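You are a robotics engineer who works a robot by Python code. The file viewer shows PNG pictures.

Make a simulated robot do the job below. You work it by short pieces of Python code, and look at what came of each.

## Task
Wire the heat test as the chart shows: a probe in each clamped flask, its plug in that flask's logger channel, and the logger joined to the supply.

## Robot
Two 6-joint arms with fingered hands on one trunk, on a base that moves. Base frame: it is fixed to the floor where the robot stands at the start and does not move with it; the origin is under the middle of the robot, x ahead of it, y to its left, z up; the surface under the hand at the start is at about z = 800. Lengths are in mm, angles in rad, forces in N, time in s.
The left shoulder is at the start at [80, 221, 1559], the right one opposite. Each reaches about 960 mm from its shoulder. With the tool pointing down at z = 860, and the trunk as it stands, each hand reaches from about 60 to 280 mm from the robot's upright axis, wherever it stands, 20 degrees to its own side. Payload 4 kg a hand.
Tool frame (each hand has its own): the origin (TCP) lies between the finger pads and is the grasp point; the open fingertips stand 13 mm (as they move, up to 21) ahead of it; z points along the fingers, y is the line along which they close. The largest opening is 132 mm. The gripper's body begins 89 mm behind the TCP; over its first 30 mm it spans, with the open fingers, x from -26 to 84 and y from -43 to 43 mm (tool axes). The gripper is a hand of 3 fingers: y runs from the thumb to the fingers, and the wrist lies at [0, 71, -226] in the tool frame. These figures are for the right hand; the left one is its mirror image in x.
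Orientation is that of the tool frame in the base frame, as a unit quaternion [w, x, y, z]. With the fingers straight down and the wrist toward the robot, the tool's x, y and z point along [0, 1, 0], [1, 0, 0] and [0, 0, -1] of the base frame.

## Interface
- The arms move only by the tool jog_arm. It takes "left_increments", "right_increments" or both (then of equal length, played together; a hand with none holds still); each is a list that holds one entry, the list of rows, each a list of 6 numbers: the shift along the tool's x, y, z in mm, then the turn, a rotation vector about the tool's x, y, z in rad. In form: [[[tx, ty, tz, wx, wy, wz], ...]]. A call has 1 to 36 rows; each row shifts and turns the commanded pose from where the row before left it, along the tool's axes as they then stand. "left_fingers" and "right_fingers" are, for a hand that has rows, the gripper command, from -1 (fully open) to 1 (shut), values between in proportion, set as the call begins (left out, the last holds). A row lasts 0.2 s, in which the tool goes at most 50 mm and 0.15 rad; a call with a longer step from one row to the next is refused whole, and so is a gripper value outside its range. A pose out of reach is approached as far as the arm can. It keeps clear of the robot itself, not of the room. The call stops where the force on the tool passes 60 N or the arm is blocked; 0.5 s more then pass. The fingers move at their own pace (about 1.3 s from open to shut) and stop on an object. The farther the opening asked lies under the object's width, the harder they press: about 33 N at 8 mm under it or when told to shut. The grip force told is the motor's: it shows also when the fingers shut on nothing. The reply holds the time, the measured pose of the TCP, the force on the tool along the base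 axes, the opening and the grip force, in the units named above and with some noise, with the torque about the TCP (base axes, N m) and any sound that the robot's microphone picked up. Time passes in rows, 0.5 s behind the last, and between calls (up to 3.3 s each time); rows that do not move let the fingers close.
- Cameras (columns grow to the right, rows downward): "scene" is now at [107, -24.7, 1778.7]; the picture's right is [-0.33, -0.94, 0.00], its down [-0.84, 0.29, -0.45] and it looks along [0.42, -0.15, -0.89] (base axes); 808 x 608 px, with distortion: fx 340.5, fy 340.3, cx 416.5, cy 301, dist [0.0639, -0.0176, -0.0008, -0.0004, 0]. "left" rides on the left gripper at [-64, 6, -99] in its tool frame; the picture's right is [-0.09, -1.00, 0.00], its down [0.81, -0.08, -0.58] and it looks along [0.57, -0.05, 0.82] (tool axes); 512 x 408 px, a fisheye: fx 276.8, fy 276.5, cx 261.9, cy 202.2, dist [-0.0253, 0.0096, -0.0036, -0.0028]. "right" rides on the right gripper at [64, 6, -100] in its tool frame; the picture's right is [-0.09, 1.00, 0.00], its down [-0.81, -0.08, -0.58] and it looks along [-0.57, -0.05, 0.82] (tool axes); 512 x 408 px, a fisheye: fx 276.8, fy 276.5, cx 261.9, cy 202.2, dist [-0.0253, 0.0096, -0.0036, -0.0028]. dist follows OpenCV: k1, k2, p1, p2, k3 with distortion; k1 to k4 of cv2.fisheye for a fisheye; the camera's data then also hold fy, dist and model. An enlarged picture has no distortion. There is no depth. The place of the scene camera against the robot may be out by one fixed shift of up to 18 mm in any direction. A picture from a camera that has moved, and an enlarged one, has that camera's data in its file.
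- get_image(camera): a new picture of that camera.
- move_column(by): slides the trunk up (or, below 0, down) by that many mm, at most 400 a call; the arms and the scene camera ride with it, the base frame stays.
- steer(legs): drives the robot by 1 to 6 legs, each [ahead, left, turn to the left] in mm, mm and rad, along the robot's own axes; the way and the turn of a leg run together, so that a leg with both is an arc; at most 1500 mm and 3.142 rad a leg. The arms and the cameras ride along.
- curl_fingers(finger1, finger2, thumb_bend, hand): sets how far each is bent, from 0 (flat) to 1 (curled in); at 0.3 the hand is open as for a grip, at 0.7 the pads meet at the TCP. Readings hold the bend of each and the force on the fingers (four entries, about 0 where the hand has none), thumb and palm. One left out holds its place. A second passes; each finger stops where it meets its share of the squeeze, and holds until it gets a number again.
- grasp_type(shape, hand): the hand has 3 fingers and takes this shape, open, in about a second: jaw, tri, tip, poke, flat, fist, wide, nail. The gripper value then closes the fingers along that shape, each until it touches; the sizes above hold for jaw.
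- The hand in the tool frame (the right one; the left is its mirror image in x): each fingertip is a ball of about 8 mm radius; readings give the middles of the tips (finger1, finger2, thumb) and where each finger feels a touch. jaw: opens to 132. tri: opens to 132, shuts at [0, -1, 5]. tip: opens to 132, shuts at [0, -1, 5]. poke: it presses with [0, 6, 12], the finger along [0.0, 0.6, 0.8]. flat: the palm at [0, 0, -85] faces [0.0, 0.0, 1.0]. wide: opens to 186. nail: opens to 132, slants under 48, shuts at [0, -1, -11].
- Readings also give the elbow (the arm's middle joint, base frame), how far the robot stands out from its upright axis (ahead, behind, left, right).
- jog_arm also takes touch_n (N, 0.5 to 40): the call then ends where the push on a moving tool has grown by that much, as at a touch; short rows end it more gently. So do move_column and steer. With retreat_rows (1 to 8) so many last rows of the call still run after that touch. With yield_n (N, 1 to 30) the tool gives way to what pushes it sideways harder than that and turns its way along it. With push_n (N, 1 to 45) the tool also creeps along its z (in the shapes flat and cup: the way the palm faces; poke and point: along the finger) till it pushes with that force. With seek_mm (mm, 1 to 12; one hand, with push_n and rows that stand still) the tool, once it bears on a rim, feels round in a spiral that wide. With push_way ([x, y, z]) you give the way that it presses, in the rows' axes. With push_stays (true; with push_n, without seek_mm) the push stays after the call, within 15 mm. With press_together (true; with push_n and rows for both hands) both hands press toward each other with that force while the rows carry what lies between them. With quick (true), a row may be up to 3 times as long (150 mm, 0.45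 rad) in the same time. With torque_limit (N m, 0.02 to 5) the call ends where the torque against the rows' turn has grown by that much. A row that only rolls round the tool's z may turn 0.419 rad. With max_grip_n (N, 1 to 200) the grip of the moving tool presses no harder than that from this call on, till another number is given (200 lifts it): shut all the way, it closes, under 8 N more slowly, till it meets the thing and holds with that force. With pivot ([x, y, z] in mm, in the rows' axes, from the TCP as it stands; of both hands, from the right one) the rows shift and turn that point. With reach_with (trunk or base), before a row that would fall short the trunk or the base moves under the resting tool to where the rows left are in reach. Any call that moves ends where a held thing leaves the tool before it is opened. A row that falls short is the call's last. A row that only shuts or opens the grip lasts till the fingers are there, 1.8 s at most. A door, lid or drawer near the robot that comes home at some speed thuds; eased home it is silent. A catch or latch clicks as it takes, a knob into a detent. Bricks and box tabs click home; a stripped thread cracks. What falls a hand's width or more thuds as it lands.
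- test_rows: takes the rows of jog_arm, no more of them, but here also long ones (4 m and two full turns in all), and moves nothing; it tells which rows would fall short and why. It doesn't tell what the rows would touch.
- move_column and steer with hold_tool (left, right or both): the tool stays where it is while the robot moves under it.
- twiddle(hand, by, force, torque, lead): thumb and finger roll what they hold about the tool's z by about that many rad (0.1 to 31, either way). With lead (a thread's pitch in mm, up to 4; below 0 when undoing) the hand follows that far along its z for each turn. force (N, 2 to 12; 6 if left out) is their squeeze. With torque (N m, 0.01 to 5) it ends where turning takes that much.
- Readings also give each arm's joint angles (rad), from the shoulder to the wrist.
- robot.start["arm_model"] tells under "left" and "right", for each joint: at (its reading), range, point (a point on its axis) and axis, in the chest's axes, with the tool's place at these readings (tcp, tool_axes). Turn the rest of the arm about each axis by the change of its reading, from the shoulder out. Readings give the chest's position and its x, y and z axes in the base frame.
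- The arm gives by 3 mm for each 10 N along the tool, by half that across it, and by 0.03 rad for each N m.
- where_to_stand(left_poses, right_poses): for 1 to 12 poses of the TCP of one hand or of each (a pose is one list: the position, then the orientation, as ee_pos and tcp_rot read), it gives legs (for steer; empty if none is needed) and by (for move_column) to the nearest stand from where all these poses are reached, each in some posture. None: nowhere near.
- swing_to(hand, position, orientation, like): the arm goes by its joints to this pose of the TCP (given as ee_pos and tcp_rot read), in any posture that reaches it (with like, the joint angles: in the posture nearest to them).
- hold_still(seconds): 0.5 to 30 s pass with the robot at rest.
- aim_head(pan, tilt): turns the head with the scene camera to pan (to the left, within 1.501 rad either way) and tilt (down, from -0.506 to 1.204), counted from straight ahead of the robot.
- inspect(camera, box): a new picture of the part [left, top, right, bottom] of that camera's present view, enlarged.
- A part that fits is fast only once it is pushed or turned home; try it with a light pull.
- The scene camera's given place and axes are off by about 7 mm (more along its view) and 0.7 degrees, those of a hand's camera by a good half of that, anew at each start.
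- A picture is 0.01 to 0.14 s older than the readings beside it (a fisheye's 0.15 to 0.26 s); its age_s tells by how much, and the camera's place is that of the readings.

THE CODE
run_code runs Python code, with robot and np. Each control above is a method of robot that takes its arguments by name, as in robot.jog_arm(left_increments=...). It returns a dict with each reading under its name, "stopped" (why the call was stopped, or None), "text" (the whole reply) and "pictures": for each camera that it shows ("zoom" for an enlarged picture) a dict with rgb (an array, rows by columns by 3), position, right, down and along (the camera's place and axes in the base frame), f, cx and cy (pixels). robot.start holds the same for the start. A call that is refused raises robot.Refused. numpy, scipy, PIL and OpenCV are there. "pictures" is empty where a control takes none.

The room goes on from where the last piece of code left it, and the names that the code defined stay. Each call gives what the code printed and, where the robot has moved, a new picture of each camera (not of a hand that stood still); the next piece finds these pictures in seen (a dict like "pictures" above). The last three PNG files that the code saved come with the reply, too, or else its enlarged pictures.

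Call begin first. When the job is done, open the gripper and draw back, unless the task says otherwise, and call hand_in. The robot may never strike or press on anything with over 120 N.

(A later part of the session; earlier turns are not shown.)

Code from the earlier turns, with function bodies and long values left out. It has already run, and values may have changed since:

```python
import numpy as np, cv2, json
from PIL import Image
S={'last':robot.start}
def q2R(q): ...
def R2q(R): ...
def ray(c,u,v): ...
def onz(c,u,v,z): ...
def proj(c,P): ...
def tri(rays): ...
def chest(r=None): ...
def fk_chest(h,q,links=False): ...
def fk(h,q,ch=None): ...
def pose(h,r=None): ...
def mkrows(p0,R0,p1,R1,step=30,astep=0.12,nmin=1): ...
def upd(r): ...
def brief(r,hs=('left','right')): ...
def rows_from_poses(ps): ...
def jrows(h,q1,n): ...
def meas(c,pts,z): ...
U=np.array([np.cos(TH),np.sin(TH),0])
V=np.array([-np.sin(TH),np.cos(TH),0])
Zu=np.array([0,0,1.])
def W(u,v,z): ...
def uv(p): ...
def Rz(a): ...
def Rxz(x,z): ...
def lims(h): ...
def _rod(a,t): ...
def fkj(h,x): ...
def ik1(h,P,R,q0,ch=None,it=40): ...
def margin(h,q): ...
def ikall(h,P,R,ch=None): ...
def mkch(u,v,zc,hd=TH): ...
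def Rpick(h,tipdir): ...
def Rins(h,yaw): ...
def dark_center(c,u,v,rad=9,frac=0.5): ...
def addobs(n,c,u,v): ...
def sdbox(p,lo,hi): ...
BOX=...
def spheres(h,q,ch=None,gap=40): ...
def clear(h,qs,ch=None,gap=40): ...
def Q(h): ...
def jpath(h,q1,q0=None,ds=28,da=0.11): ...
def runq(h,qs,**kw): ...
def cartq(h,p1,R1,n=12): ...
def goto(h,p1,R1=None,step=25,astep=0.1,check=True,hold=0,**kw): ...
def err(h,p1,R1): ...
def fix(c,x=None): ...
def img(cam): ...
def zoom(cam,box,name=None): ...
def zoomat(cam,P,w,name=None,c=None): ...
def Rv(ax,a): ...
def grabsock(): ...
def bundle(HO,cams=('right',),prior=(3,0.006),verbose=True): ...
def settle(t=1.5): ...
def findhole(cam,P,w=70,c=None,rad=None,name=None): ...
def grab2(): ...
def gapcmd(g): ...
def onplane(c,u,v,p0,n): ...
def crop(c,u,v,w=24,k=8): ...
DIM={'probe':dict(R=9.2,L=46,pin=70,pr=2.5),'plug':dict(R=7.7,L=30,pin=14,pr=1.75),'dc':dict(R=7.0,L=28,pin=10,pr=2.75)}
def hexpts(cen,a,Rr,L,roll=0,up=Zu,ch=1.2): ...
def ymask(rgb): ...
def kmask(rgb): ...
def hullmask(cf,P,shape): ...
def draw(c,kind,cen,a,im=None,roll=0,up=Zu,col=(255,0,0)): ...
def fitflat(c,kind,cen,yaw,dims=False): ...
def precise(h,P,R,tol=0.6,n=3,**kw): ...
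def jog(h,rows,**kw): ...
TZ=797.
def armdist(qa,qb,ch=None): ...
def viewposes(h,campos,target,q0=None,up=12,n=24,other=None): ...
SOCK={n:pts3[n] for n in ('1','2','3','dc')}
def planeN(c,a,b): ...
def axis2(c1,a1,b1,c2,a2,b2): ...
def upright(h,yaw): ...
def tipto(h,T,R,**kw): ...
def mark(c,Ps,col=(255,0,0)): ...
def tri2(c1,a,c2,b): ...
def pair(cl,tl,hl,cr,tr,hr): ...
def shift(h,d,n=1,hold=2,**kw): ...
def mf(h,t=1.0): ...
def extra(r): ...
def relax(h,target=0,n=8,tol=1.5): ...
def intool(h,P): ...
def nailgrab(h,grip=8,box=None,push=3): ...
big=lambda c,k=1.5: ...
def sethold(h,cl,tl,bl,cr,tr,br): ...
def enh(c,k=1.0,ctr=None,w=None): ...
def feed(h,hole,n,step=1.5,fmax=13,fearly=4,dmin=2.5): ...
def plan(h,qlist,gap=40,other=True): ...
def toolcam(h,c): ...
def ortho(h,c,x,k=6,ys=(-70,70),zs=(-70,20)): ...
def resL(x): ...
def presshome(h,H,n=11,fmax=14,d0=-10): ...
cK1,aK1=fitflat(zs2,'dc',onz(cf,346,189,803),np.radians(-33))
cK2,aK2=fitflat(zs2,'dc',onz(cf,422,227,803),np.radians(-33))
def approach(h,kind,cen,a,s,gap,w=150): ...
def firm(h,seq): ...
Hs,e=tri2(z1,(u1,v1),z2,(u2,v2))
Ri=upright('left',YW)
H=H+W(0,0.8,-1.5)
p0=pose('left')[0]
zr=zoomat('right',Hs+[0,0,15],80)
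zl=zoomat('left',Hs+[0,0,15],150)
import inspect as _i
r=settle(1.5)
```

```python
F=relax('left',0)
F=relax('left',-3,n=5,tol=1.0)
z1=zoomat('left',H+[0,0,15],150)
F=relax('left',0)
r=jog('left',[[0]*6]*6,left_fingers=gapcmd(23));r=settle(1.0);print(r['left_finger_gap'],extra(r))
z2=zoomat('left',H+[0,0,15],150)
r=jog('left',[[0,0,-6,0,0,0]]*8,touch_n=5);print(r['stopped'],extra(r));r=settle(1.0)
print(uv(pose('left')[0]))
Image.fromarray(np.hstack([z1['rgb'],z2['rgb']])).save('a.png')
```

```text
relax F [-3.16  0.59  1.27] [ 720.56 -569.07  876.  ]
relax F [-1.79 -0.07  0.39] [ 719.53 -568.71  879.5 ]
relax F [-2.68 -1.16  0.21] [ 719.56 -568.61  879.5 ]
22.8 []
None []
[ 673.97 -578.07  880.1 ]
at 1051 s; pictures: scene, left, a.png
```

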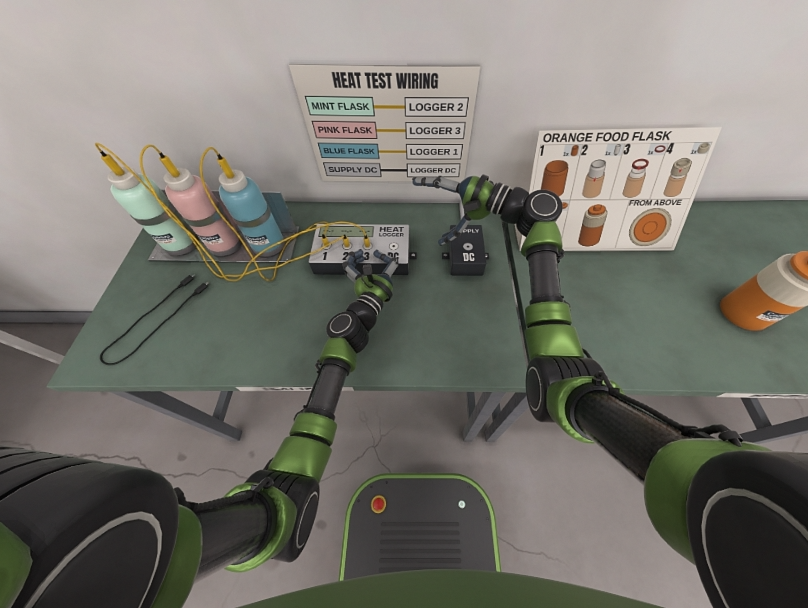

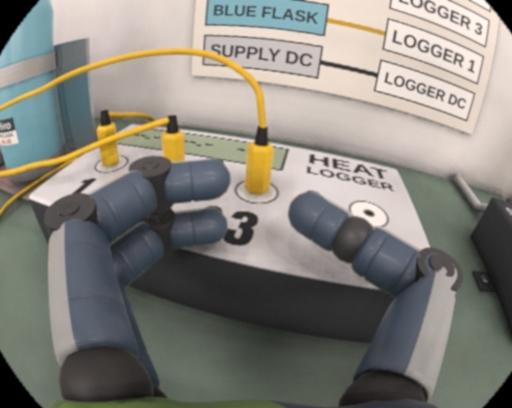

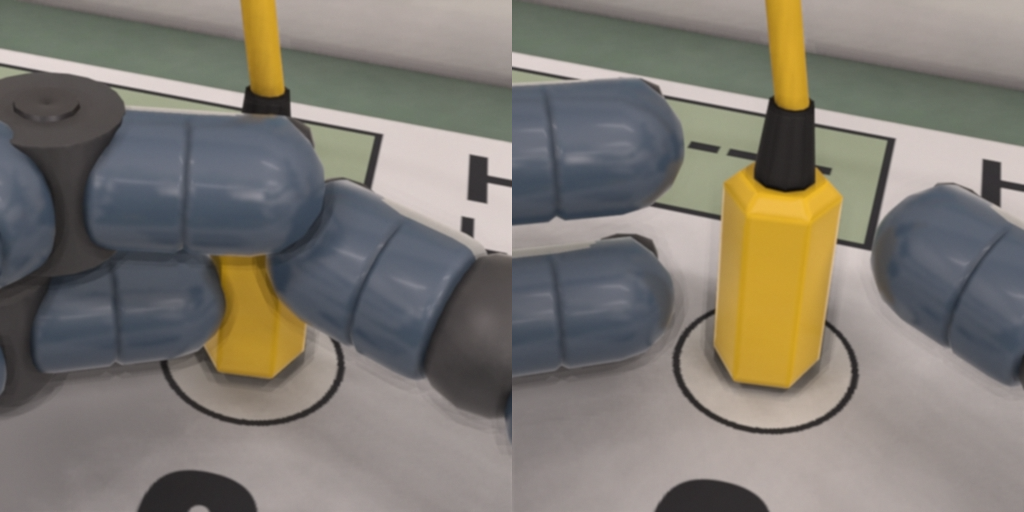

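```python
p,R=pose('left')
r=goto('left',p-R[:,2]*10+[0,0,0],R,step=8,hold=2);r=settle(1.5)
print({k:uv(v) for k,v in SOCK.items()})
ims=[]
for k in (1,2,3):
    ims.append(zoomat('left',SOCK[k]+[0,0,12],70)['rgb'])
Image.fromarray(np.hstack(ims)).save('a.png')
ims=[]
for k in (1,2,3):
    ims.append(zoomat('right',SOCK[k]+[0,0,12],70)['rgb'])
Image.fromarray(np.hstack(ims)).save('b.png')
Image.fromarray(img('right')['rgb']).save('c.png')
```

```text
{'1': array([ 715.05, -461.75,  853.53]), '2': array([ 714.12, -517.31,  854.07]), '3': array([ 713.53, -572.31,  854.31]), 'dc': array([ 712.77, -642.13,  854.76]), 'sup': array([ 711., -837.,  858.])}
Traceback (most recent call last):
  File "code125", line 6, in <module>
    ims.append(zoomat('left',SOCK[k]+[0,0,12],70)['rgb'])
                             ~~~~^^^
KeyError: 1
at 1053 s; pictures: scene, left
```

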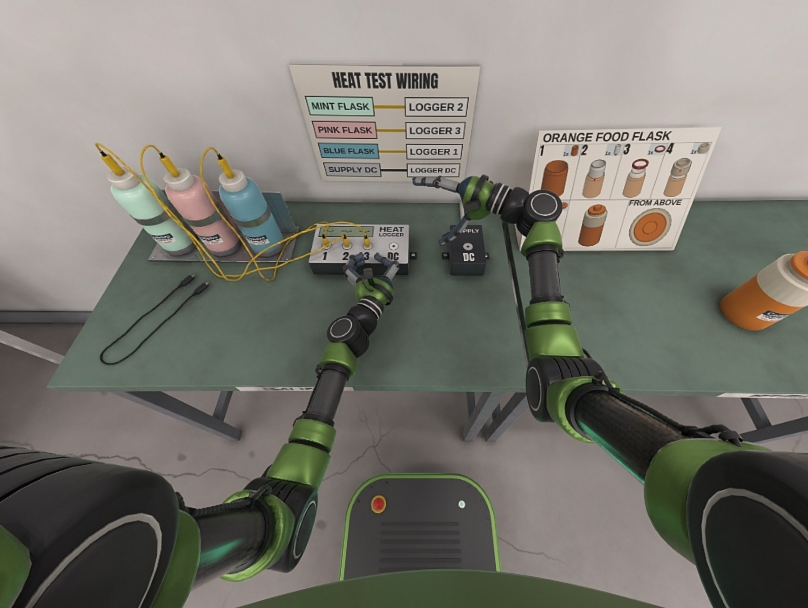

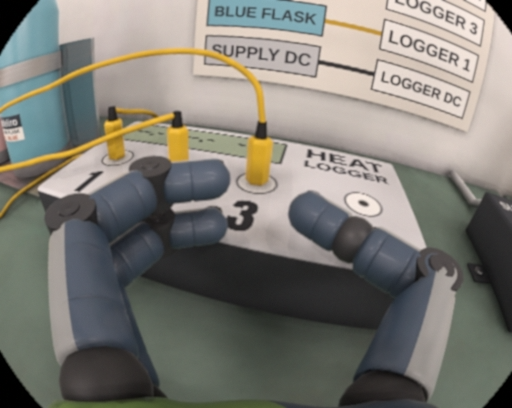

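```python
p,R=pose('left')
r=goto('left',p-R[:,2]*30,R,step=8,hold=2);r=settle(1.5)
ims=[]
for k in '123':
    ims.append(zoomat('left',SOCK[k]+[0,0,12],70)['rgb'])
Image.fromarray(np.hstack(ims)).save('a.png')
ims=[]
for k in '123':
    ims.append(zoomat('right',SOCK[k]+[0,0,12],70)['rgb'])
Image.fromarray(np.hstack(ims)).save('b.png')
Image.fromarray(img('right')['rgb']).save('c.png')
```

```text
at 1056 s; pictures: scene, left, a.png, b.png, c.png
```

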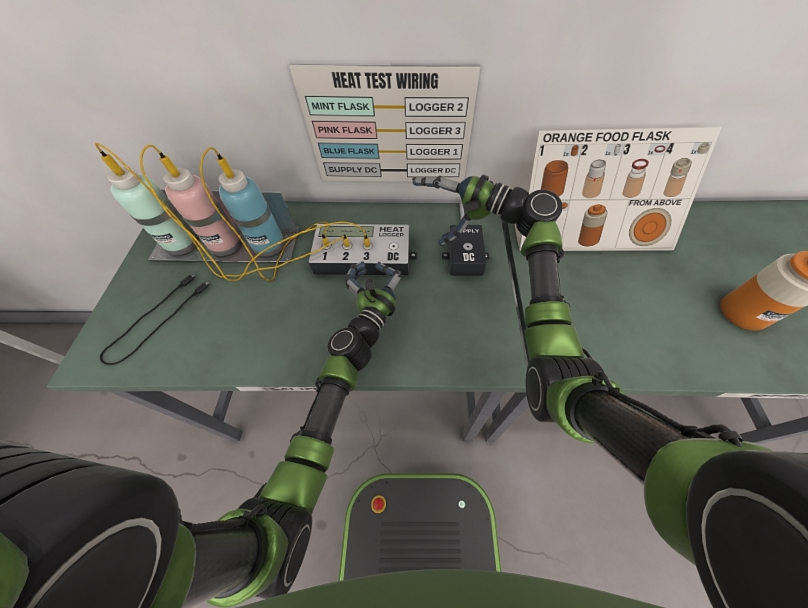

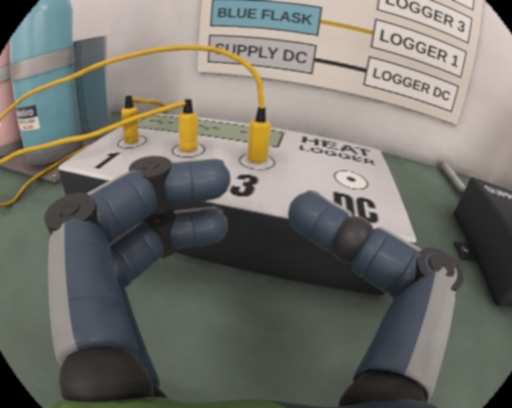

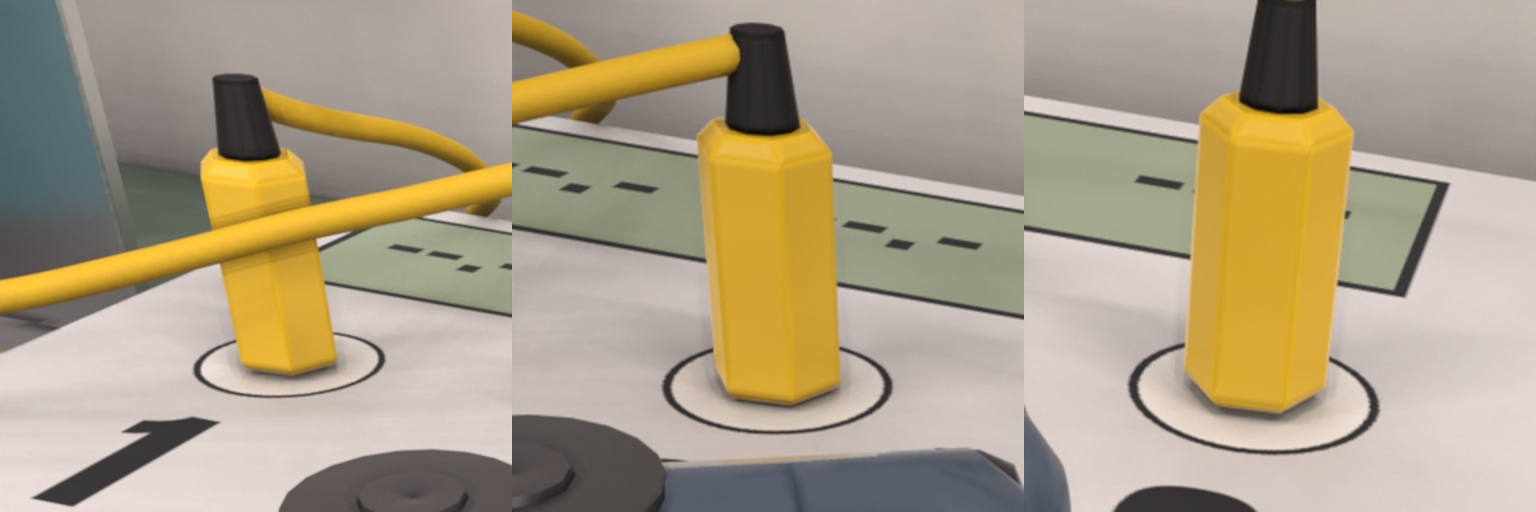

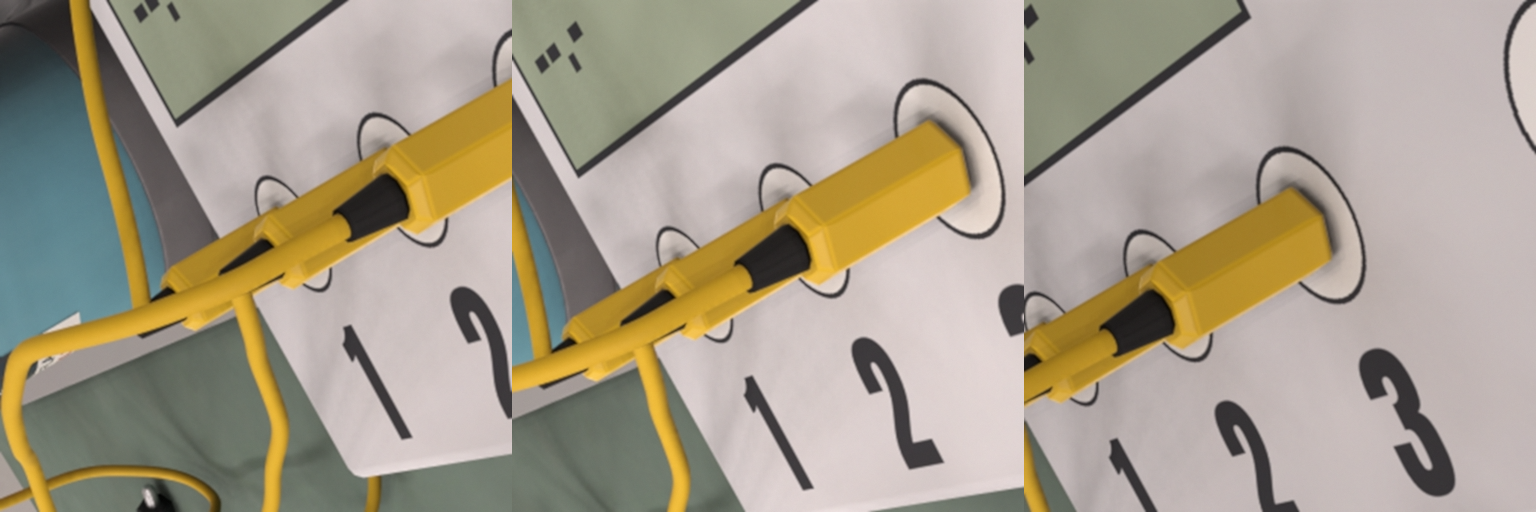

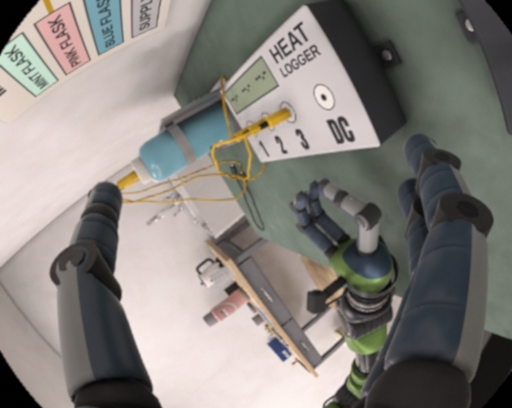

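```python
z=zoom('scene',[90,220,290,380],'a.png')
print(BOX, DIM, uv(cK1),uv(cK2))
```

```text
{'table': ([335, -2200, 740], [950, 110, 797]), 'wall': ([935, -3000, 0], [1200, 3000, 3000]), 'flasks': ([712, -330, 797], [850, 5, 1032]), 'logger': ([660, -675, 797], [795, -425, 855]), 'supply': ([660, -890, 797], [790, -790, 858]), 'stand': ([745, -1420, 797], [950, -1000, 1080]), 'orange': ([520, -1650, 800], [800, -1400, 1050]), 'leadA': ([640, -400, 797], [800, -235, 1125]), 'plug1': ([700, -480, 850], [790, -420, 905]), 'leadB': ([660, -170, 797], [800, -20, 1135]), 'leadB2': ([630, -530, 797], [730, -150, 900]), 'leadC': ([660, -170, 797], [800, 20, 1135])} {'probe': {'R': 9.2, 'L': 46, 'pin': 70, 'pr': 2.5}, 'plug': {'R': 7.55, 'L': 30, 'pin': 14, 'pr': 1.75}, 'dc': {'R': 7.0, 'L': 28, 'pin': 10, 'pr': 2.75}} [635.01 -98.97 803.06] [ 610.28 -143.57  803.06]
at 1056 s; pictures: a.png
```

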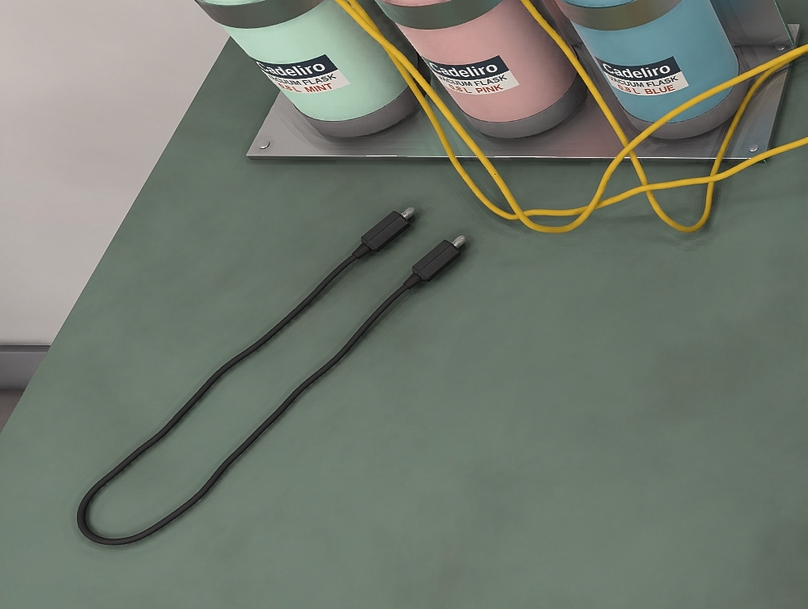

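```python
for h in ('left','right'):
    for (u_,v_) in ((560,-250),(540,-350),(520,-450),(520,-550)):
        out=[]
        for yaw in range(-180,180,20):
            a=Rz(np.radians(yaw))@U
            qs=[q for q in ikall(h,W(u_,v_,815),Rpick(h,a)) if margin(h,q)>0.1 and abs(q[4])<1.2]
            if qs: out.append((yaw,round(qs[0][6],1)))
        print(h,u_,v_,out)
print([j['range'] for j in robot.start['arm_model']['left']['joints']] if 'joints' in robot.start['arm_model']['left'] else robot.start['arm_model']['left'].keys())
cs=zoom('scene',[70,110,400,330]);cl=zoom('left',[0,0,300,240]);cr=zoom('right',[90,60,310,250])
Image.fromarray(cs['rgb']).save('a.png');Image.fromarray(cl['rgb']).save('b.png');Image.fromarray(cr['rgb']).save('c.png')
```

```text
left 560 -250 [(-160, np.float64(1.5)), (-140, np.float64(1.8)), (-120, np.float64(2.1)), (-100, np.float64(2.4)), (-80, np.float64(2.8)), (-40, np.float64(-2.7)), (-20, np.float64(-2.3)), (0, np.float64(-2.0)), (20, np.float64(-1.7)), (40, np.float64(-1.4))]
left 540 -350 [(-160, np.float64(1.7)), (-140, np.float64(2.0)), (-120, np.float64(2.3)), (-100, np.float64(2.6)), (-60, np.float64(-2.9)), (-40, np.float64(-2.5)), (-20, np.float64(-2.2)), (0, np.float64(-1.9)), (20, np.float64(-1.6))]
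left 520 -450 [(-160, np.float64(1.8)), (-140, np.float64(2.1)), (-120, np.float64(2.5)), (-100, np.float64(2.8)), (-60, np.float64(-2.7)), (-40, np.float64(-2.3)), (-20, np.float64(-2.0)), (0, np.float64(-1.7))]
left 520 -550 [(-180, np.float64(1.7)), (-160, np.float64(2.0)), (-140, np.float64(2.3)), (-120, np.float64(2.7)), (-80, np.float64(-2.8)), (-60, np.float64(-2.4)), (-40, np.float64(-2.1)), (-20, np.float64(-1.8))]
right 560 -250 []
right 540 -350 []
right 520 -450 [(-180, np.float64(2.2)), (-160, np.float64(1.8)), (-140, np.float64(1.4)), (60, np.float64(-1.6)), (80, np.float64(-1.9)), (100, np.float64(-2.3)), (120, np.float64(-2.7)), (160, np.float64(2.6))]
right 520 -550 [(-180, np.float64(2.2)), (-160, np.float64(1.8)), (-140, np.float64(1.5)), (-120, np.float64(1.2)), (20, np.float64(-1.2)), (40, np.float64(-1.5)), (60, np.float64(-1.8)), (80, np.float64(-2.1)), (100, np.float64(-2.5)), (160, np.float64(2.5))]
dict_keys(['at', 'range', 'point', 'axis', 'slides', 'tcp', 'tool_axes'])
at 1056 s; pictures: a.png, b.png, c.png
```

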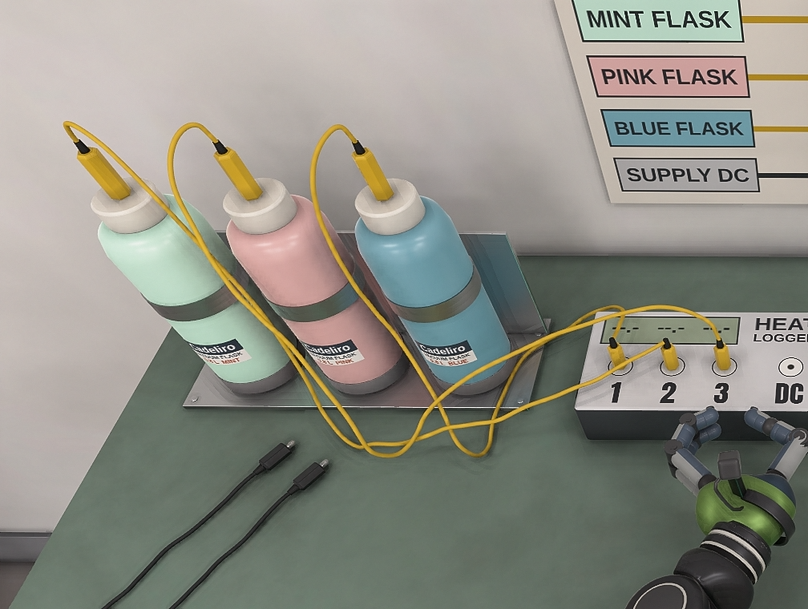

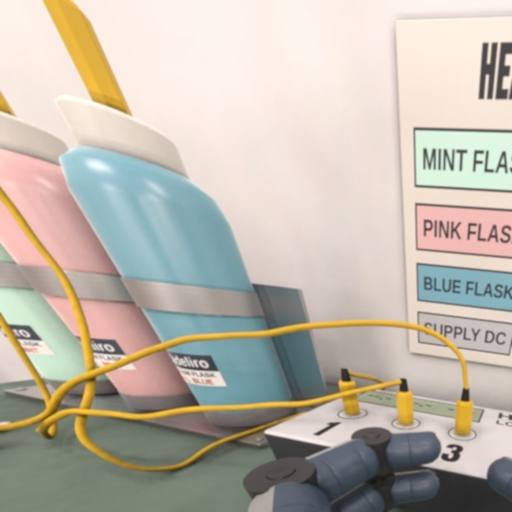

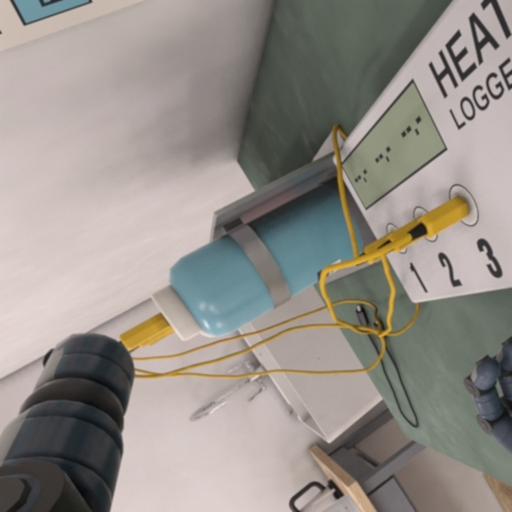

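```python
cr2=zoom('right',[60,60,310,280]);cl2=zoom('left',[0,0,200,240])
def ym(c,d=3):
    a=c['rgb'].astype(int);m=((a[...,0]-a[...,2]>70)&(a[...,1]-a[...,2]>45)).astype(np.uint8)
    return cv2.dilate(m,np.ones((d,d),np.uint8))>0
uu,vv,zz=np.meshgrid(np.arange(560,800,2.5),np.arange(-460,0,2.5),np.arange(797,1150,2.5),indexing='ij')
Pts=(uu.reshape(-1,1)*U+vv.reshape(-1,1)*V+zz.reshape(-1,1)*Zu)
print(W(600,-100,800),600*U-100*V+800*Zu)
def look(c,P,d):
    cf=fix(c);X=P-cf['position'];z=X@cf['along'];x=cf['cx']+cf['f']*(X@cf['right'])/z;y=cf['cy']+cf['f']*(X@cf['down'])/z
    M=ym(c,d);ins=(z>0)&(x>=0)&(y>=0)&(x<M.shape[1]-1)&(y<M.shape[0]-1)
    hit=np.zeros(len(P),bool);hit[ins]=M[y[ins].astype(int),x[ins].astype(int)];return hit,ins
h1,i1=look(cs,Pts,3);P2=Pts[h1];h2,i2=look(cr2,P2,3);P3=P2[h2];h3,i3=look(cl,P3,7);P4=P3[h3|~i3]
print(len(P2),len(P3),len(P4))
YC=np.c_[P4@U,P4@V,P4[:,2]]
im=Image.new('RGB',(1000,800),'white');from PIL import ImageDraw;dr=ImageDraw.Draw(im)
for u_,v_,z_ in YC:
    t=(z_-797)/350;dr.point((-v_*2+20,(820-u_)*2),fill=(int(255*t),0,int(255*(1-t))));dr.ellipse((-v_*2+19,(820-u_)*2-1,-v_*2+21,(820-u_)*2+1),fill=(int(255*t),int(255*min(1,t*3)*(1-t)),int(255*(1-t))))
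for c_ in (cK1,cK2):
    u_,v_,_=uv(c_);dr.ellipse((-v_*2+10,(820-u_)*2-10,-v_*2+30,(820-u_)*2+10),outline='black')
for u_ in range(550,820,50): dr.text((0,(820-u_)*2),str(u_),fill='black')
for v_ in range(0,-460,-50): dr.text((-v_*2+20,600),str(v_),fill='black')
im.save('a.png')
for v_ in range(-40,-400,-30):
    s=YC[np.abs(YC[:,1]-v_)<15]
    if len(s): k=s[:,0].argmin();print(v_,'min u',s[k], 'z range',s[:,2].min(),s[:,2].max())
```

```text
[599.32 104.02 800.  ] [599.32 104.02 800.  ]
221022 33808 20712
-40 min u [ 740.  -55. 1087.] z range 1042.0 1109.5
-70 min u [ 710.   -82.5 1089.5] z range 1042.0 1117.0
-100 min u [ 702.5 -100.  1079.5] z range 797.0 1114.5
-130 min u [ 677.5 -145.   847. ] z range 797.0 1102.0
-160 min u [ 645.  -172.5  849.5] z range 809.5 1107.0
-190 min u [ 622.5 -205.   834.5] z range 817.0 1104.5
-220 min u [ 590.  -232.5  882. ] z range 797.0 1099.5
-250 min u [ 590.  -247.5  874.5] z range 804.5 1094.5
-280 min u [ 595.  -267.5  879.5] z range 817.0 1084.5
-310 min u [ 602.5 -297.5  887. ] z range 797.0 1089.5
-340 min u [ 610.  -332.5  894.5] z range 809.5 907.0
-370 min u [ 620.  -367.5  894.5] z range 834.5 944.5
at 1056 s; pictures: a.png
```

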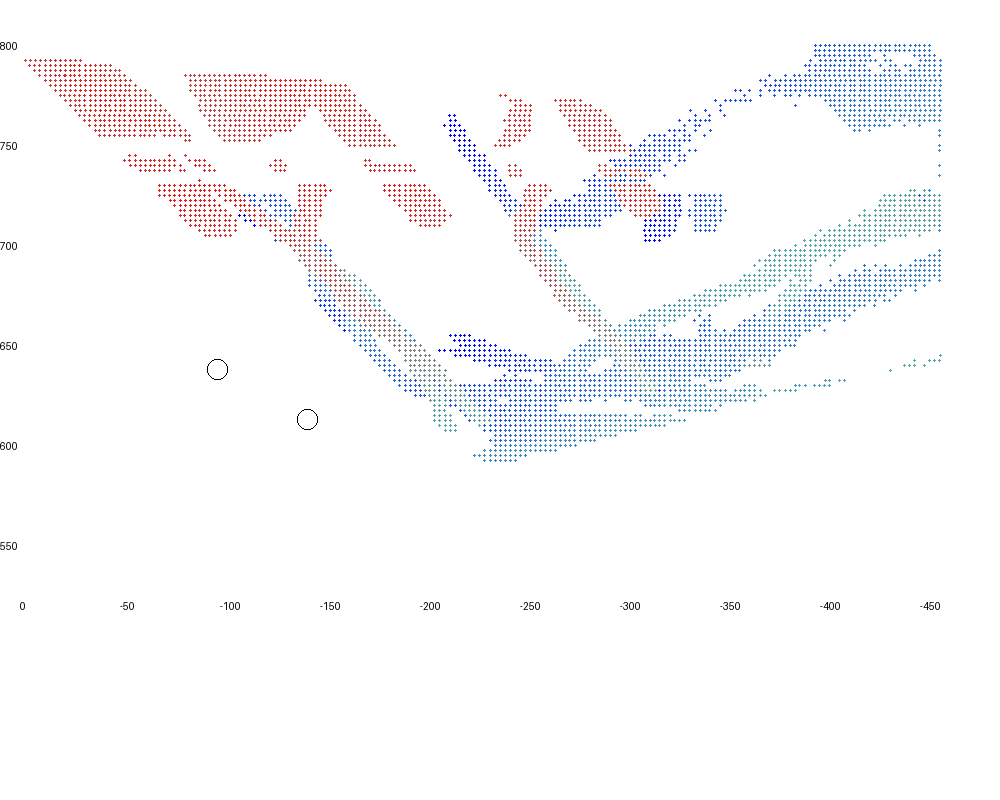

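```python
for k in ('leadA','plug1','leadB','leadB2','leadC'): BOX.pop(k,None)
BOX['slack']=([612,-350,797],[730,-215,920]);BOX['slack2']=([640,-590,797],[790,-350,960]);BOX['hang']=([650,-300,797],[790,-170,1000]);BOX['hang2']=([695,-290,797],[790,-30,1130])
def best(h,P,R,seed):
    q,e=ik1(h,P,R,seed);print(np.round(q,2),round(e,2),round(margin(h,q),2));return q
q1=best('left',W(520,-560,950),Rins('left',0.2),Q('left'))
Rg=Rpick('left',aK2)
q2=best('left',W(500,-220,950),Rg,[0.5,0.6,0,1.0,-0.35,-1,-2.55])
q3=best('left',cK2+[0,0,75],Rg,q2)
qs=plan('left',[q1,q2,q3],gap=30)
for q in qs[::3]:
    p,R=fk('left',q)[:2];print(uv(p).round(),np.round(uv(R[:,2]),2),np.round(q,2))
print(robot.start['arm_model']['left']['range'],robot.start['arm_model']['right']['range'])
```

```text
[-0.19 -0.43  0.    2.04  1.46 -0.32  0.12] 0.0 0.53
[ 0.5   0.33  0.    1.91 -0.31 -1.61 -2.77] 0.0 0.23
[ 0.52  0.6   0.    1.25 -0.31 -1.22 -2.67] 0.01 0.33
51 rows; clear {'table': (30, 'wrist', 0), 'flasks': (61, 'kt', 50), 'logger': (26, 'f1', 0), 'slack': (8, 'th', 38), 'slack2': (2, 'f2', 0), 'hang': (17, 'neck', 50), 'hang2': (44, 'kt', 50)} arms 99 margin 0.23
[ 630. -586.  883.] [0.98 0.2  0.  ] [-0.2  -0.11  0.    1.57  1.91 -0.32 -0.35]
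[ 562. -571.  920.] [0.98 0.19 0.  ] [-0.19 -0.31  0.    1.86  1.63 -0.32 -0.06]
[ 527. -561.  962.] [0.98 0.18 0.07] [-0.17 -0.41  0.    2.03  1.42 -0.35  0.06]
[ 543. -567.  995.] [0.96 0.1  0.25] [-0.13 -0.36  0.    2.03  1.3  -0.43 -0.14]
[ 557. -576. 1020.] [ 0.92 -0.02  0.39] [-0.08 -0.31  0.    2.02  1.17 -0.52 -0.34]
[ 568. -586. 1036.] [ 0.87 -0.18  0.46] [-0.03 -0.25  0.    2.01  1.05 -0.61 -0.54]
[ 579. -593. 1041.] [ 0.81 -0.35  0.46] [ 0.02 -0.2   0.    2.    0.93 -0.7  -0.75]
[ 589. -596. 1035.] [ 0.76 -0.52  0.39] [ 0.07 -0.15  0.    1.99  0.8  -0.8  -0.96]
[ 600. -588. 1020.] [ 0.72 -0.65  0.24] [ 0.12 -0.09  0.    1.98  0.67 -0.89 -1.17]
[ 609. -568.  997.] [ 0.68 -0.73  0.03] [ 0.17 -0.03  0.    1.97  0.54 -0.99 -1.39]
[ 614. -532.  971.] [ 0.64 -0.74 -0.22] [ 0.22  0.03  0.    1.96  0.4  -1.09 -1.62]
[ 612. -480.  947.] [ 0.58 -0.66 -0.48] [ 0.28  0.09  0.    1.95  0.25 -1.2  -1.85]
[ 599. -412.  930.] [ 0.48 -0.5  -0.72] [ 0.34  0.16  0.    1.94  0.1  -1.31 -2.1 ]
[ 572. -335.  925.] [ 0.33 -0.3  -0.89] [ 0.4   0.23  0.    1.93 -0.06 -1.43 -2.36]
[ 532. -263.  936.] [ 0.14 -0.11 -0.98] [ 0.46  0.29  0.    1.92 -0.21 -1.54 -2.61]
[ 520. -207.  939.] [-0.  0. -1.] [ 0.5   0.37  0.    1.82 -0.31 -1.55 -2.76]
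[ 577. -167.  904.] [-0.  0. -1.] [ 0.51  0.51  0.    1.49 -0.31 -1.36 -2.71]
[[-1.8675, 1.8675], [-1.15192, 2.16421], [0.0, 0.0], [0.03491, 2.56563], [-2.86234, 2.86234], [-2.00713, 2.00713], [-3.00197, 3.00197]] [[-1.8675, 1.8675], [-1.15192, 2.16421], [0.0, 0.0], [0.03491, 2.56563], [-2.86234, 2.86234], [-2.00713, 2.00713], [-3.00197, 3.00197]]
at 1056 s; pictures: none, as the robot has not moved
```

```python
q1=best('left',W(520,-560,960),Rins('left',0.2),Q('left'))
qm=np.array([0.3,-0.2,0,2.05,0.3,-1.25,-1.7])
print(uv(fk('left',qm)[0]))
q2=best('left',W(500,-200,960),Rg,[0.5,0.6,0,1.0,-0.35,-1,-2.55])
q3=best('left',cK2+[0,0,70]-aK2*3,Rg,q2)
qs=plan('left',[q1,qm,q2,q3],gap=30)
print(clear('left',qs[4:-3],gap=30))
for q in qs[::3]:
    p,R=fk('left',q)[:2];print(uv(p).round(),np.round(uv(R[:,2]),2),np.round(q,2))
```

```text
[-0.19 -0.43  0.    2.07  1.37 -0.32  0.21] 0.04 0.5
[ 498.74 -515.15  863.07]
[ 0.54  0.37  0.    1.89 -0.28 -1.61 -2.8 ] 0.0 0.2
[ 0.53  0.6   0.    1.25 -0.31 -1.21 -2.67] 0.01 0.33
51 rows; clear {'table': (30, 'wrist', 0), 'flasks': (63, 'kt', 50), 'logger': (26, 'f1', 0), 'slack': (21, 'k1', 50), 'slack2': (2, 'f2', 0), 'hang': (18, 'neck', 50), 'hang2': (46, 'kt', 50)} arms 99 margin 0.2
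{'table': (35, 'kt', 27), 'slack': (54, 'f1', 43), 'hang': (64, 'palmB', 43)}
[ 630. -586.  883.] [0.98 0.2  0.  ] [-0.2  -0.11  0.    1.57  1.91 -0.32 -0.35]
[ 562. -572.  926.] [0.98 0.19 0.  ] [-0.19 -0.31  0.    1.88  1.57 -0.32 -0.  ]
[ 523. -560.  968.] [0.98 0.18 0.06] [-0.17 -0.42  0.    2.07  1.33 -0.35  0.14]
[ 531. -563.  990.] [0.97 0.1  0.21] [-0.12 -0.4   0.    2.06  1.22 -0.45 -0.06]
[ 536. -571. 1003.] [ 0.95 -0.02  0.32] [-0.07 -0.37  0.    2.06  1.1  -0.55 -0.26]
[ 539. -579. 1006.] [ 0.91 -0.18  0.37] [-0.01 -0.35  0.    2.06  0.99 -0.65 -0.47]
[ 540. -586.  998.] [ 0.87 -0.35  0.35] [ 0.04 -0.32  0.    2.06  0.87 -0.76 -0.69]
[ 539. -588.  979.] [ 0.82 -0.51  0.25] [ 0.1  -0.3   0.    2.06  0.74 -0.86 -0.91]
[ 534. -581.  950.] [ 0.76 -0.64  0.09] [ 0.16 -0.27  0.    2.06  0.62 -0.97 -1.13]
[ 525. -562.  914.] [ 0.69 -0.71 -0.13] [ 0.22 -0.24  0.    2.05  0.49 -1.09 -1.37]
[ 507. -529.  875.] [ 0.58 -0.72 -0.38] [ 0.28 -0.21  0.    2.05  0.35 -1.21 -1.62]
[ 513. -474.  862.] [ 0.47 -0.64 -0.6 ] [ 0.34 -0.11  0.    2.02  0.21 -1.31 -1.88]
[ 525. -398.  871.] [ 0.36 -0.48 -0.8 ] [ 0.4   0.03  0.    1.98  0.06 -1.4  -2.15]
[ 525. -318.  895.] [ 0.23 -0.29 -0.93] [ 0.45  0.17  0.    1.95 -0.08 -1.48 -2.41]
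[ 514. -245.  930.] [ 0.1  -0.11 -0.99] [ 0.5   0.29  0.    1.91 -0.2  -1.56 -2.65]
[ 519. -189.  948.] [-0.  0. -1.] [ 0.53  0.4   0.    1.79 -0.29 -1.55 -2.78]
[ 574. -158.  905.] [-0.  0. -1.] [ 0.53  0.51  0.    1.48 -0.3  -1.36 -2.72]
at 1056 s; pictures: none, as the robot has not moved
```

```python
qm=np.array([0.3,-0.15,0,2.17,0.3,-1.25,-1.7]);print(uv(fk('left',qm)[0]))
qs=plan('left',[q1,qm,q2],gap=30);c_=clear('left',qs[4:],gap=30);print(c_)
assert min(v[0] for v in c_.values())>35
r=runq('left',qs);print(extra(r),np.round(Q('left'),2))
r=goto('left',cK2+[0,0,70]-aK2*3,Rg,step=15,hold=3,left_fingers=gapcmd(40));r=settle(1.5)
zp=zoomat('left',cK2,150,'a.png');print(uv(pose('left')[0]))
```

```text
[ 525.71 -506.68  937.99]
45 rows; clear {'table': (30, 'wrist', 0), 'logger': (26, 'f1', 0), 'slack': (49, 'kt', 37), 'slack2': (2, 'f2', 0)} arms 99 margin 0.2
{'slack': (49, 'kt', 33), 'slack2': (78, 'th', 32)}
[] [ 0.54  0.37  0.    1.89 -0.28 -1.62 -2.8 ]
[ 608.21 -142.74  872.8 ]
at 1070 s; pictures: scene, left, a.png
```

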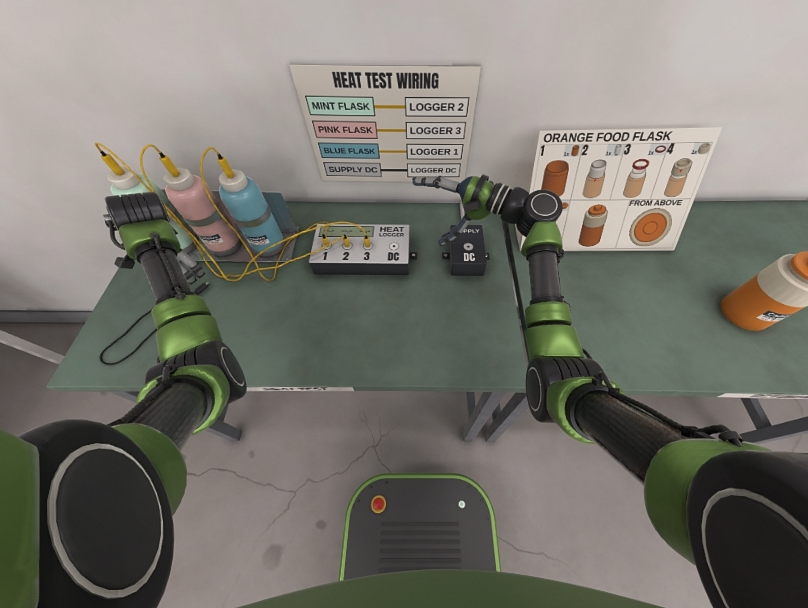

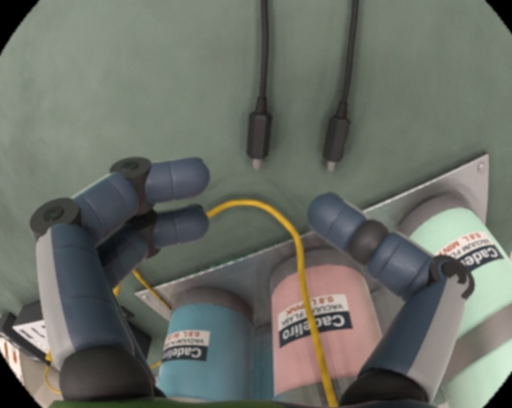

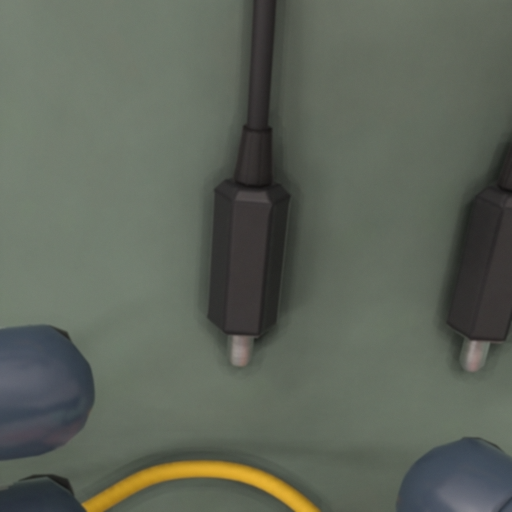

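```python
src=_i.getsource(fitflat).replace("k=int(5.5*mm)|1","k=int((10 if kind=='dc' else 5.5)*mm)|1")
exec(src)
z4=zoomat('left',cK2,80)
cen,a=fitflat(z4,'dc',cK2,np.arctan2(aK2@V,aK2@U),dims=True)
Image.fromarray(np.hstack([enh(z4,2.5,60) if False else np.clip(z4['rgb'].astype(float)*1.8,0,255).astype(np.uint8),draw(z4,'dc',cen,a)])).save('a.png')
cf=fix(zp)
for n,(x,y) in dict(tip=(239,366),boot=(258,128)).items():
    P=onz(cf,x,y,TZ+6.5);print(n,uv(P),(P-cen)@a)
```

```text
dc cen [ 608.54 -145.05  803.34] yaw -32.5 R,L 7.32 24.99 misfit 0.017
tip [ 627.65 -157.13  803.5 ] 22.60320678540999
boot [ 585.09 -129.85  803.5 ] -27.9498322447278
at 1070 s; pictures: a.png
```

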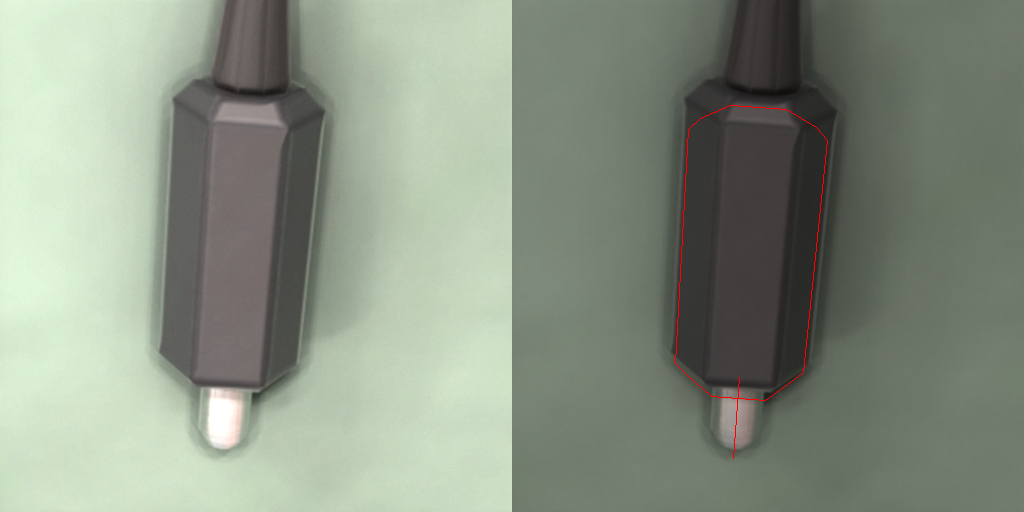

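```python
def kmask(rgb):
    a=cv2.GaussianBlur(rgb,(0,0),1).astype(int);return (a[...,1]-a[...,0]<4)&(a.max(2)<135)&(a[...,2]-a[...,0]<12)&(a[...,0]-a[...,2]<30)
z4=zoomat('left',cK2,110)
cen,a=fitflat(z4,'dc',cen,np.arctan2(a@V,a@U),dims=True)
DIM['dc'].update(R=7.55,L=30)
cen,a=fitflat(z4,'dc',cen,np.arctan2(a@V,a@U))
Image.fromarray(np.hstack([np.dstack([kmask(z4['rgb'])*255]*3).astype(np.uint8),draw(z4,'dc',cen,a)])).save('a.png')
for n,(x,y) in dict(tip=(239,366),boot=(258,128)).items():
    P=onz(cf,x,y,TZ+6.5);print(n,uv(P),(P-cen)@a)
```

```text
dc cen [ 605.72 -143.07  803.52] yaw -32.9 R,L 7.52 32.22 misfit 0.07
dc cen [ 606.44 -143.54  803.54] yaw -32.9 R,L 7.55 30 misfit 0.087
tip [ 627.65 -157.13  803.5 ] 25.190602083266675
boot [ 585.09 -129.85  803.5 ] -25.36200265481094
at 1070 s; pictures: a.png
```

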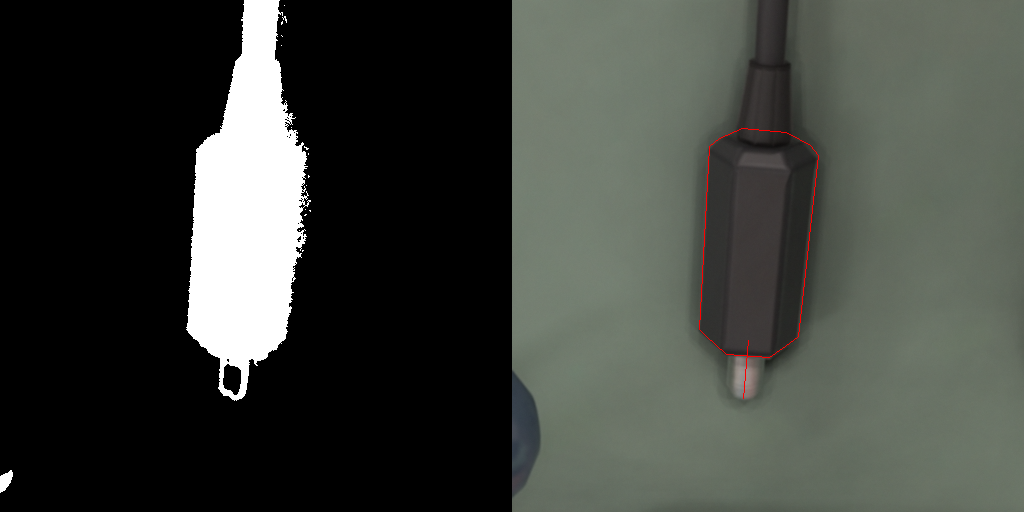

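```python
def kmask(rgb):
    a=cv2.GaussianBlur(rgb,(0,0),1).astype(int);return (a[...,1]-a[...,0]<1)&(a.max(2)<135)&(a[...,2]-a[...,0]<6)&(a[...,0]-a[...,2]<30)
cen,a=fitflat(z4,'dc',cen,np.arctan2(a@V,a@U))
cK2,aK2=approach('left','dc',cen,a,3.5,23)
print(intool('left',cK2),extra(S['last']))
```

```text
dc cen [ 605.94 -143.14  803.54] yaw -35.2 R,L 7.55 30 misfit 0.435
dc cen [ 605.42 -145.67  803.54] yaw -55.4 R,L 7.55 30 misfit 3.466
in tool [ 3.81  1.62 17.08] corr [0.31 1.92 0.  ]
dc cen [ 602.81 -146.89  803.54] yaw -62.2 R,L 7.55 30 misfit 3.176
in tool [ 2.66  2.9  17.18] corr [-0.84  3.2   0.  ]
dc cen [ 602.9  -147.08  803.54] yaw -67.9 R,L 7.55 30 misfit 2.032
in tool [ 2.62  1.51 15.97] corr [-0.88  1.81  0.  ]
[ 2.62  1.51 15.97] []
at 1081 s; pictures: scene, left, c.png
```

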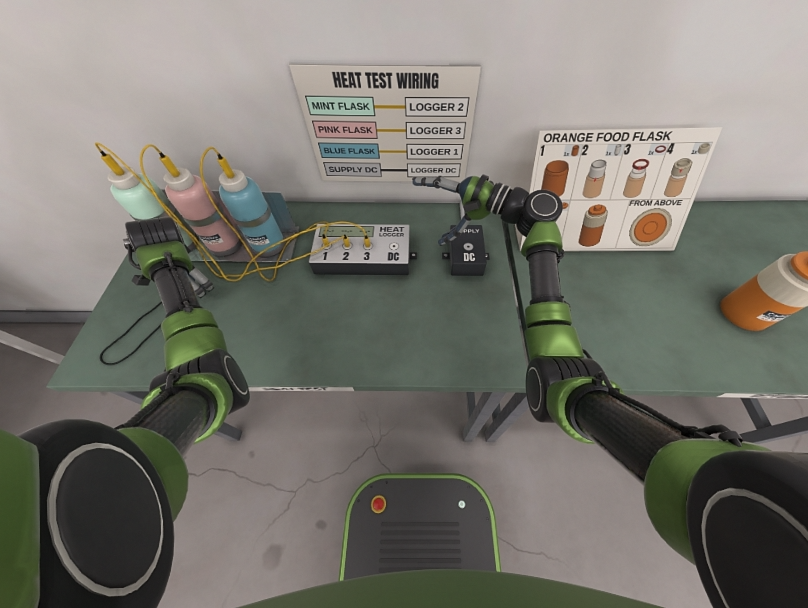

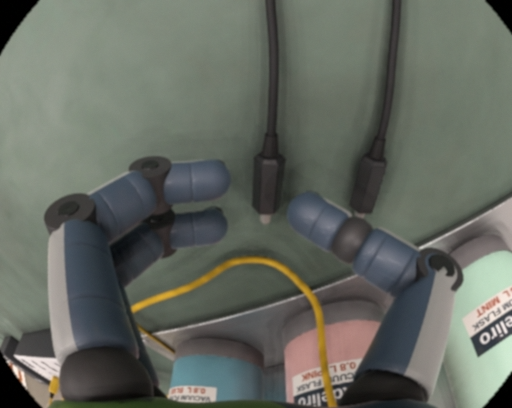

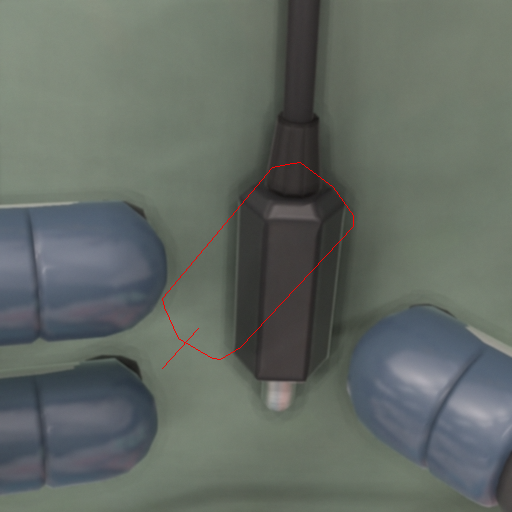

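```python
def kmask(rgb):
    a=cv2.GaussianBlur(rgb.astype(np.float32),(0,0),1.2);g=a[...,1]-(a[...,0]+a[...,2])/2;gt=np.median(g[(g>4)&(a[...,0]-a[...,2]<30)]);L=np.median(a[...,1])
    return (g<0.3*gt)&(a[...,1]<0.85*L)&(a[...,2]-a[...,0]<12)
zp=zoomat('left',cen,150);a0=Rz(np.radians(-32.9))@U
cK2,aK2=fitflat(zp,'dc',W(606.4,-143.5,803.5),np.radians(-32.9));print(intool('left',cK2))
Image.fromarray(np.hstack([np.dstack([kmask(zp['rgb'])*255]*3).astype(np.uint8),draw(zp,'dc',cK2,aK2)])).save('a.png')
print(uv(pose('left')[1][:,0]))
```

```text
dc cen [ 610.36 -146.06  803.54] yaw -34.6 R,L 7.55 30 misfit 0.259
[ 8.11 -3.65 15.97]
[ 0.81 -0.58  0.  ]
at 1081 s; pictures: a.png
```

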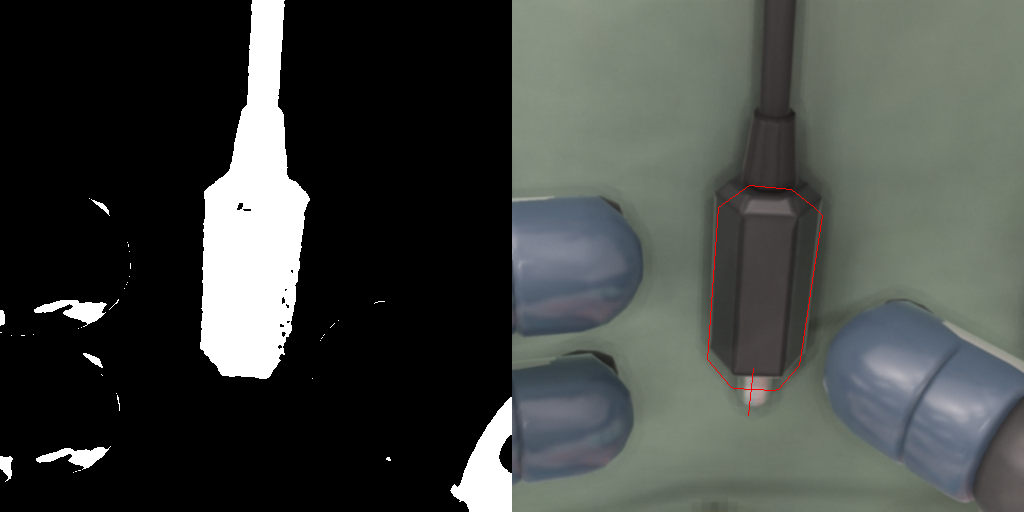

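```python
from scipy import ndimage as ndi
def kmask(rgb):
    a=cv2.GaussianBlur(rgb.astype(np.float32),(0,0),1.2);g=a[...,1]-(a[...,0]+a[...,2])/2;gt=np.median(g[(g>4)&(a[...,0]-a[...,2]<30)]);L=np.median(a[...,1])
    m=((g<0.35*gt)&(a[...,1]<0.85*L)&(a[...,2]-a[...,0]<12)).astype(np.uint8)
    m=cv2.morphologyEx(m,cv2.MORPH_CLOSE,cv2.getStructuringElement(cv2.MORPH_ELLIPSE,(11,11)))
    return ndi.binary_fill_holes(m)
cK2,aK2=fitflat(zp,'dc',W(606.4,-143.5,803.5),np.radians(-32.9));print(intool('left',cK2))
Image.fromarray(np.hstack([np.dstack([kmask(zp['rgb'])*255]*3).astype(np.uint8),draw(zp,'dc',cK2,aK2)])).save('a.png')
assert abs(np.degrees(np.arctan2(aK2@V,aK2@U))+33)<3
cK2,aK2=approach('left','dc',cK2,aK2,3.5,23)
print(intool('left',cK2),extra(S['last']))
```

```text
dc cen [ 607.54 -144.41  803.54] yaw -33.4 R,L 7.55 30 misfit 0.077
[ 4.85 -3.36 15.96]
dc cen [ 606.42 -143.4   803.54] yaw -33.5 R,L 7.55 30 misfit 0.085
in tool [ 1.56 -1.68 15.96] corr [-1.94 -1.38  0.  ]
dc cen [ 606.51 -144.51  803.54] yaw -33.5 R,L 7.55 30 misfit 0.08
in tool [ 5.11  1.99 18.46] corr [1.61 2.29 0.  ]
dc cen [ 608.5  -143.96  803.54] yaw -33.7 R,L 7.55 30 misfit 0.073
in tool [ 5.2  -1.73 17.86] corr [ 1.7  -1.43  0.  ]
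[ 5.2  -1.73 17.86] []
at 1091 s; pictures: scene, a.png, c.png
```

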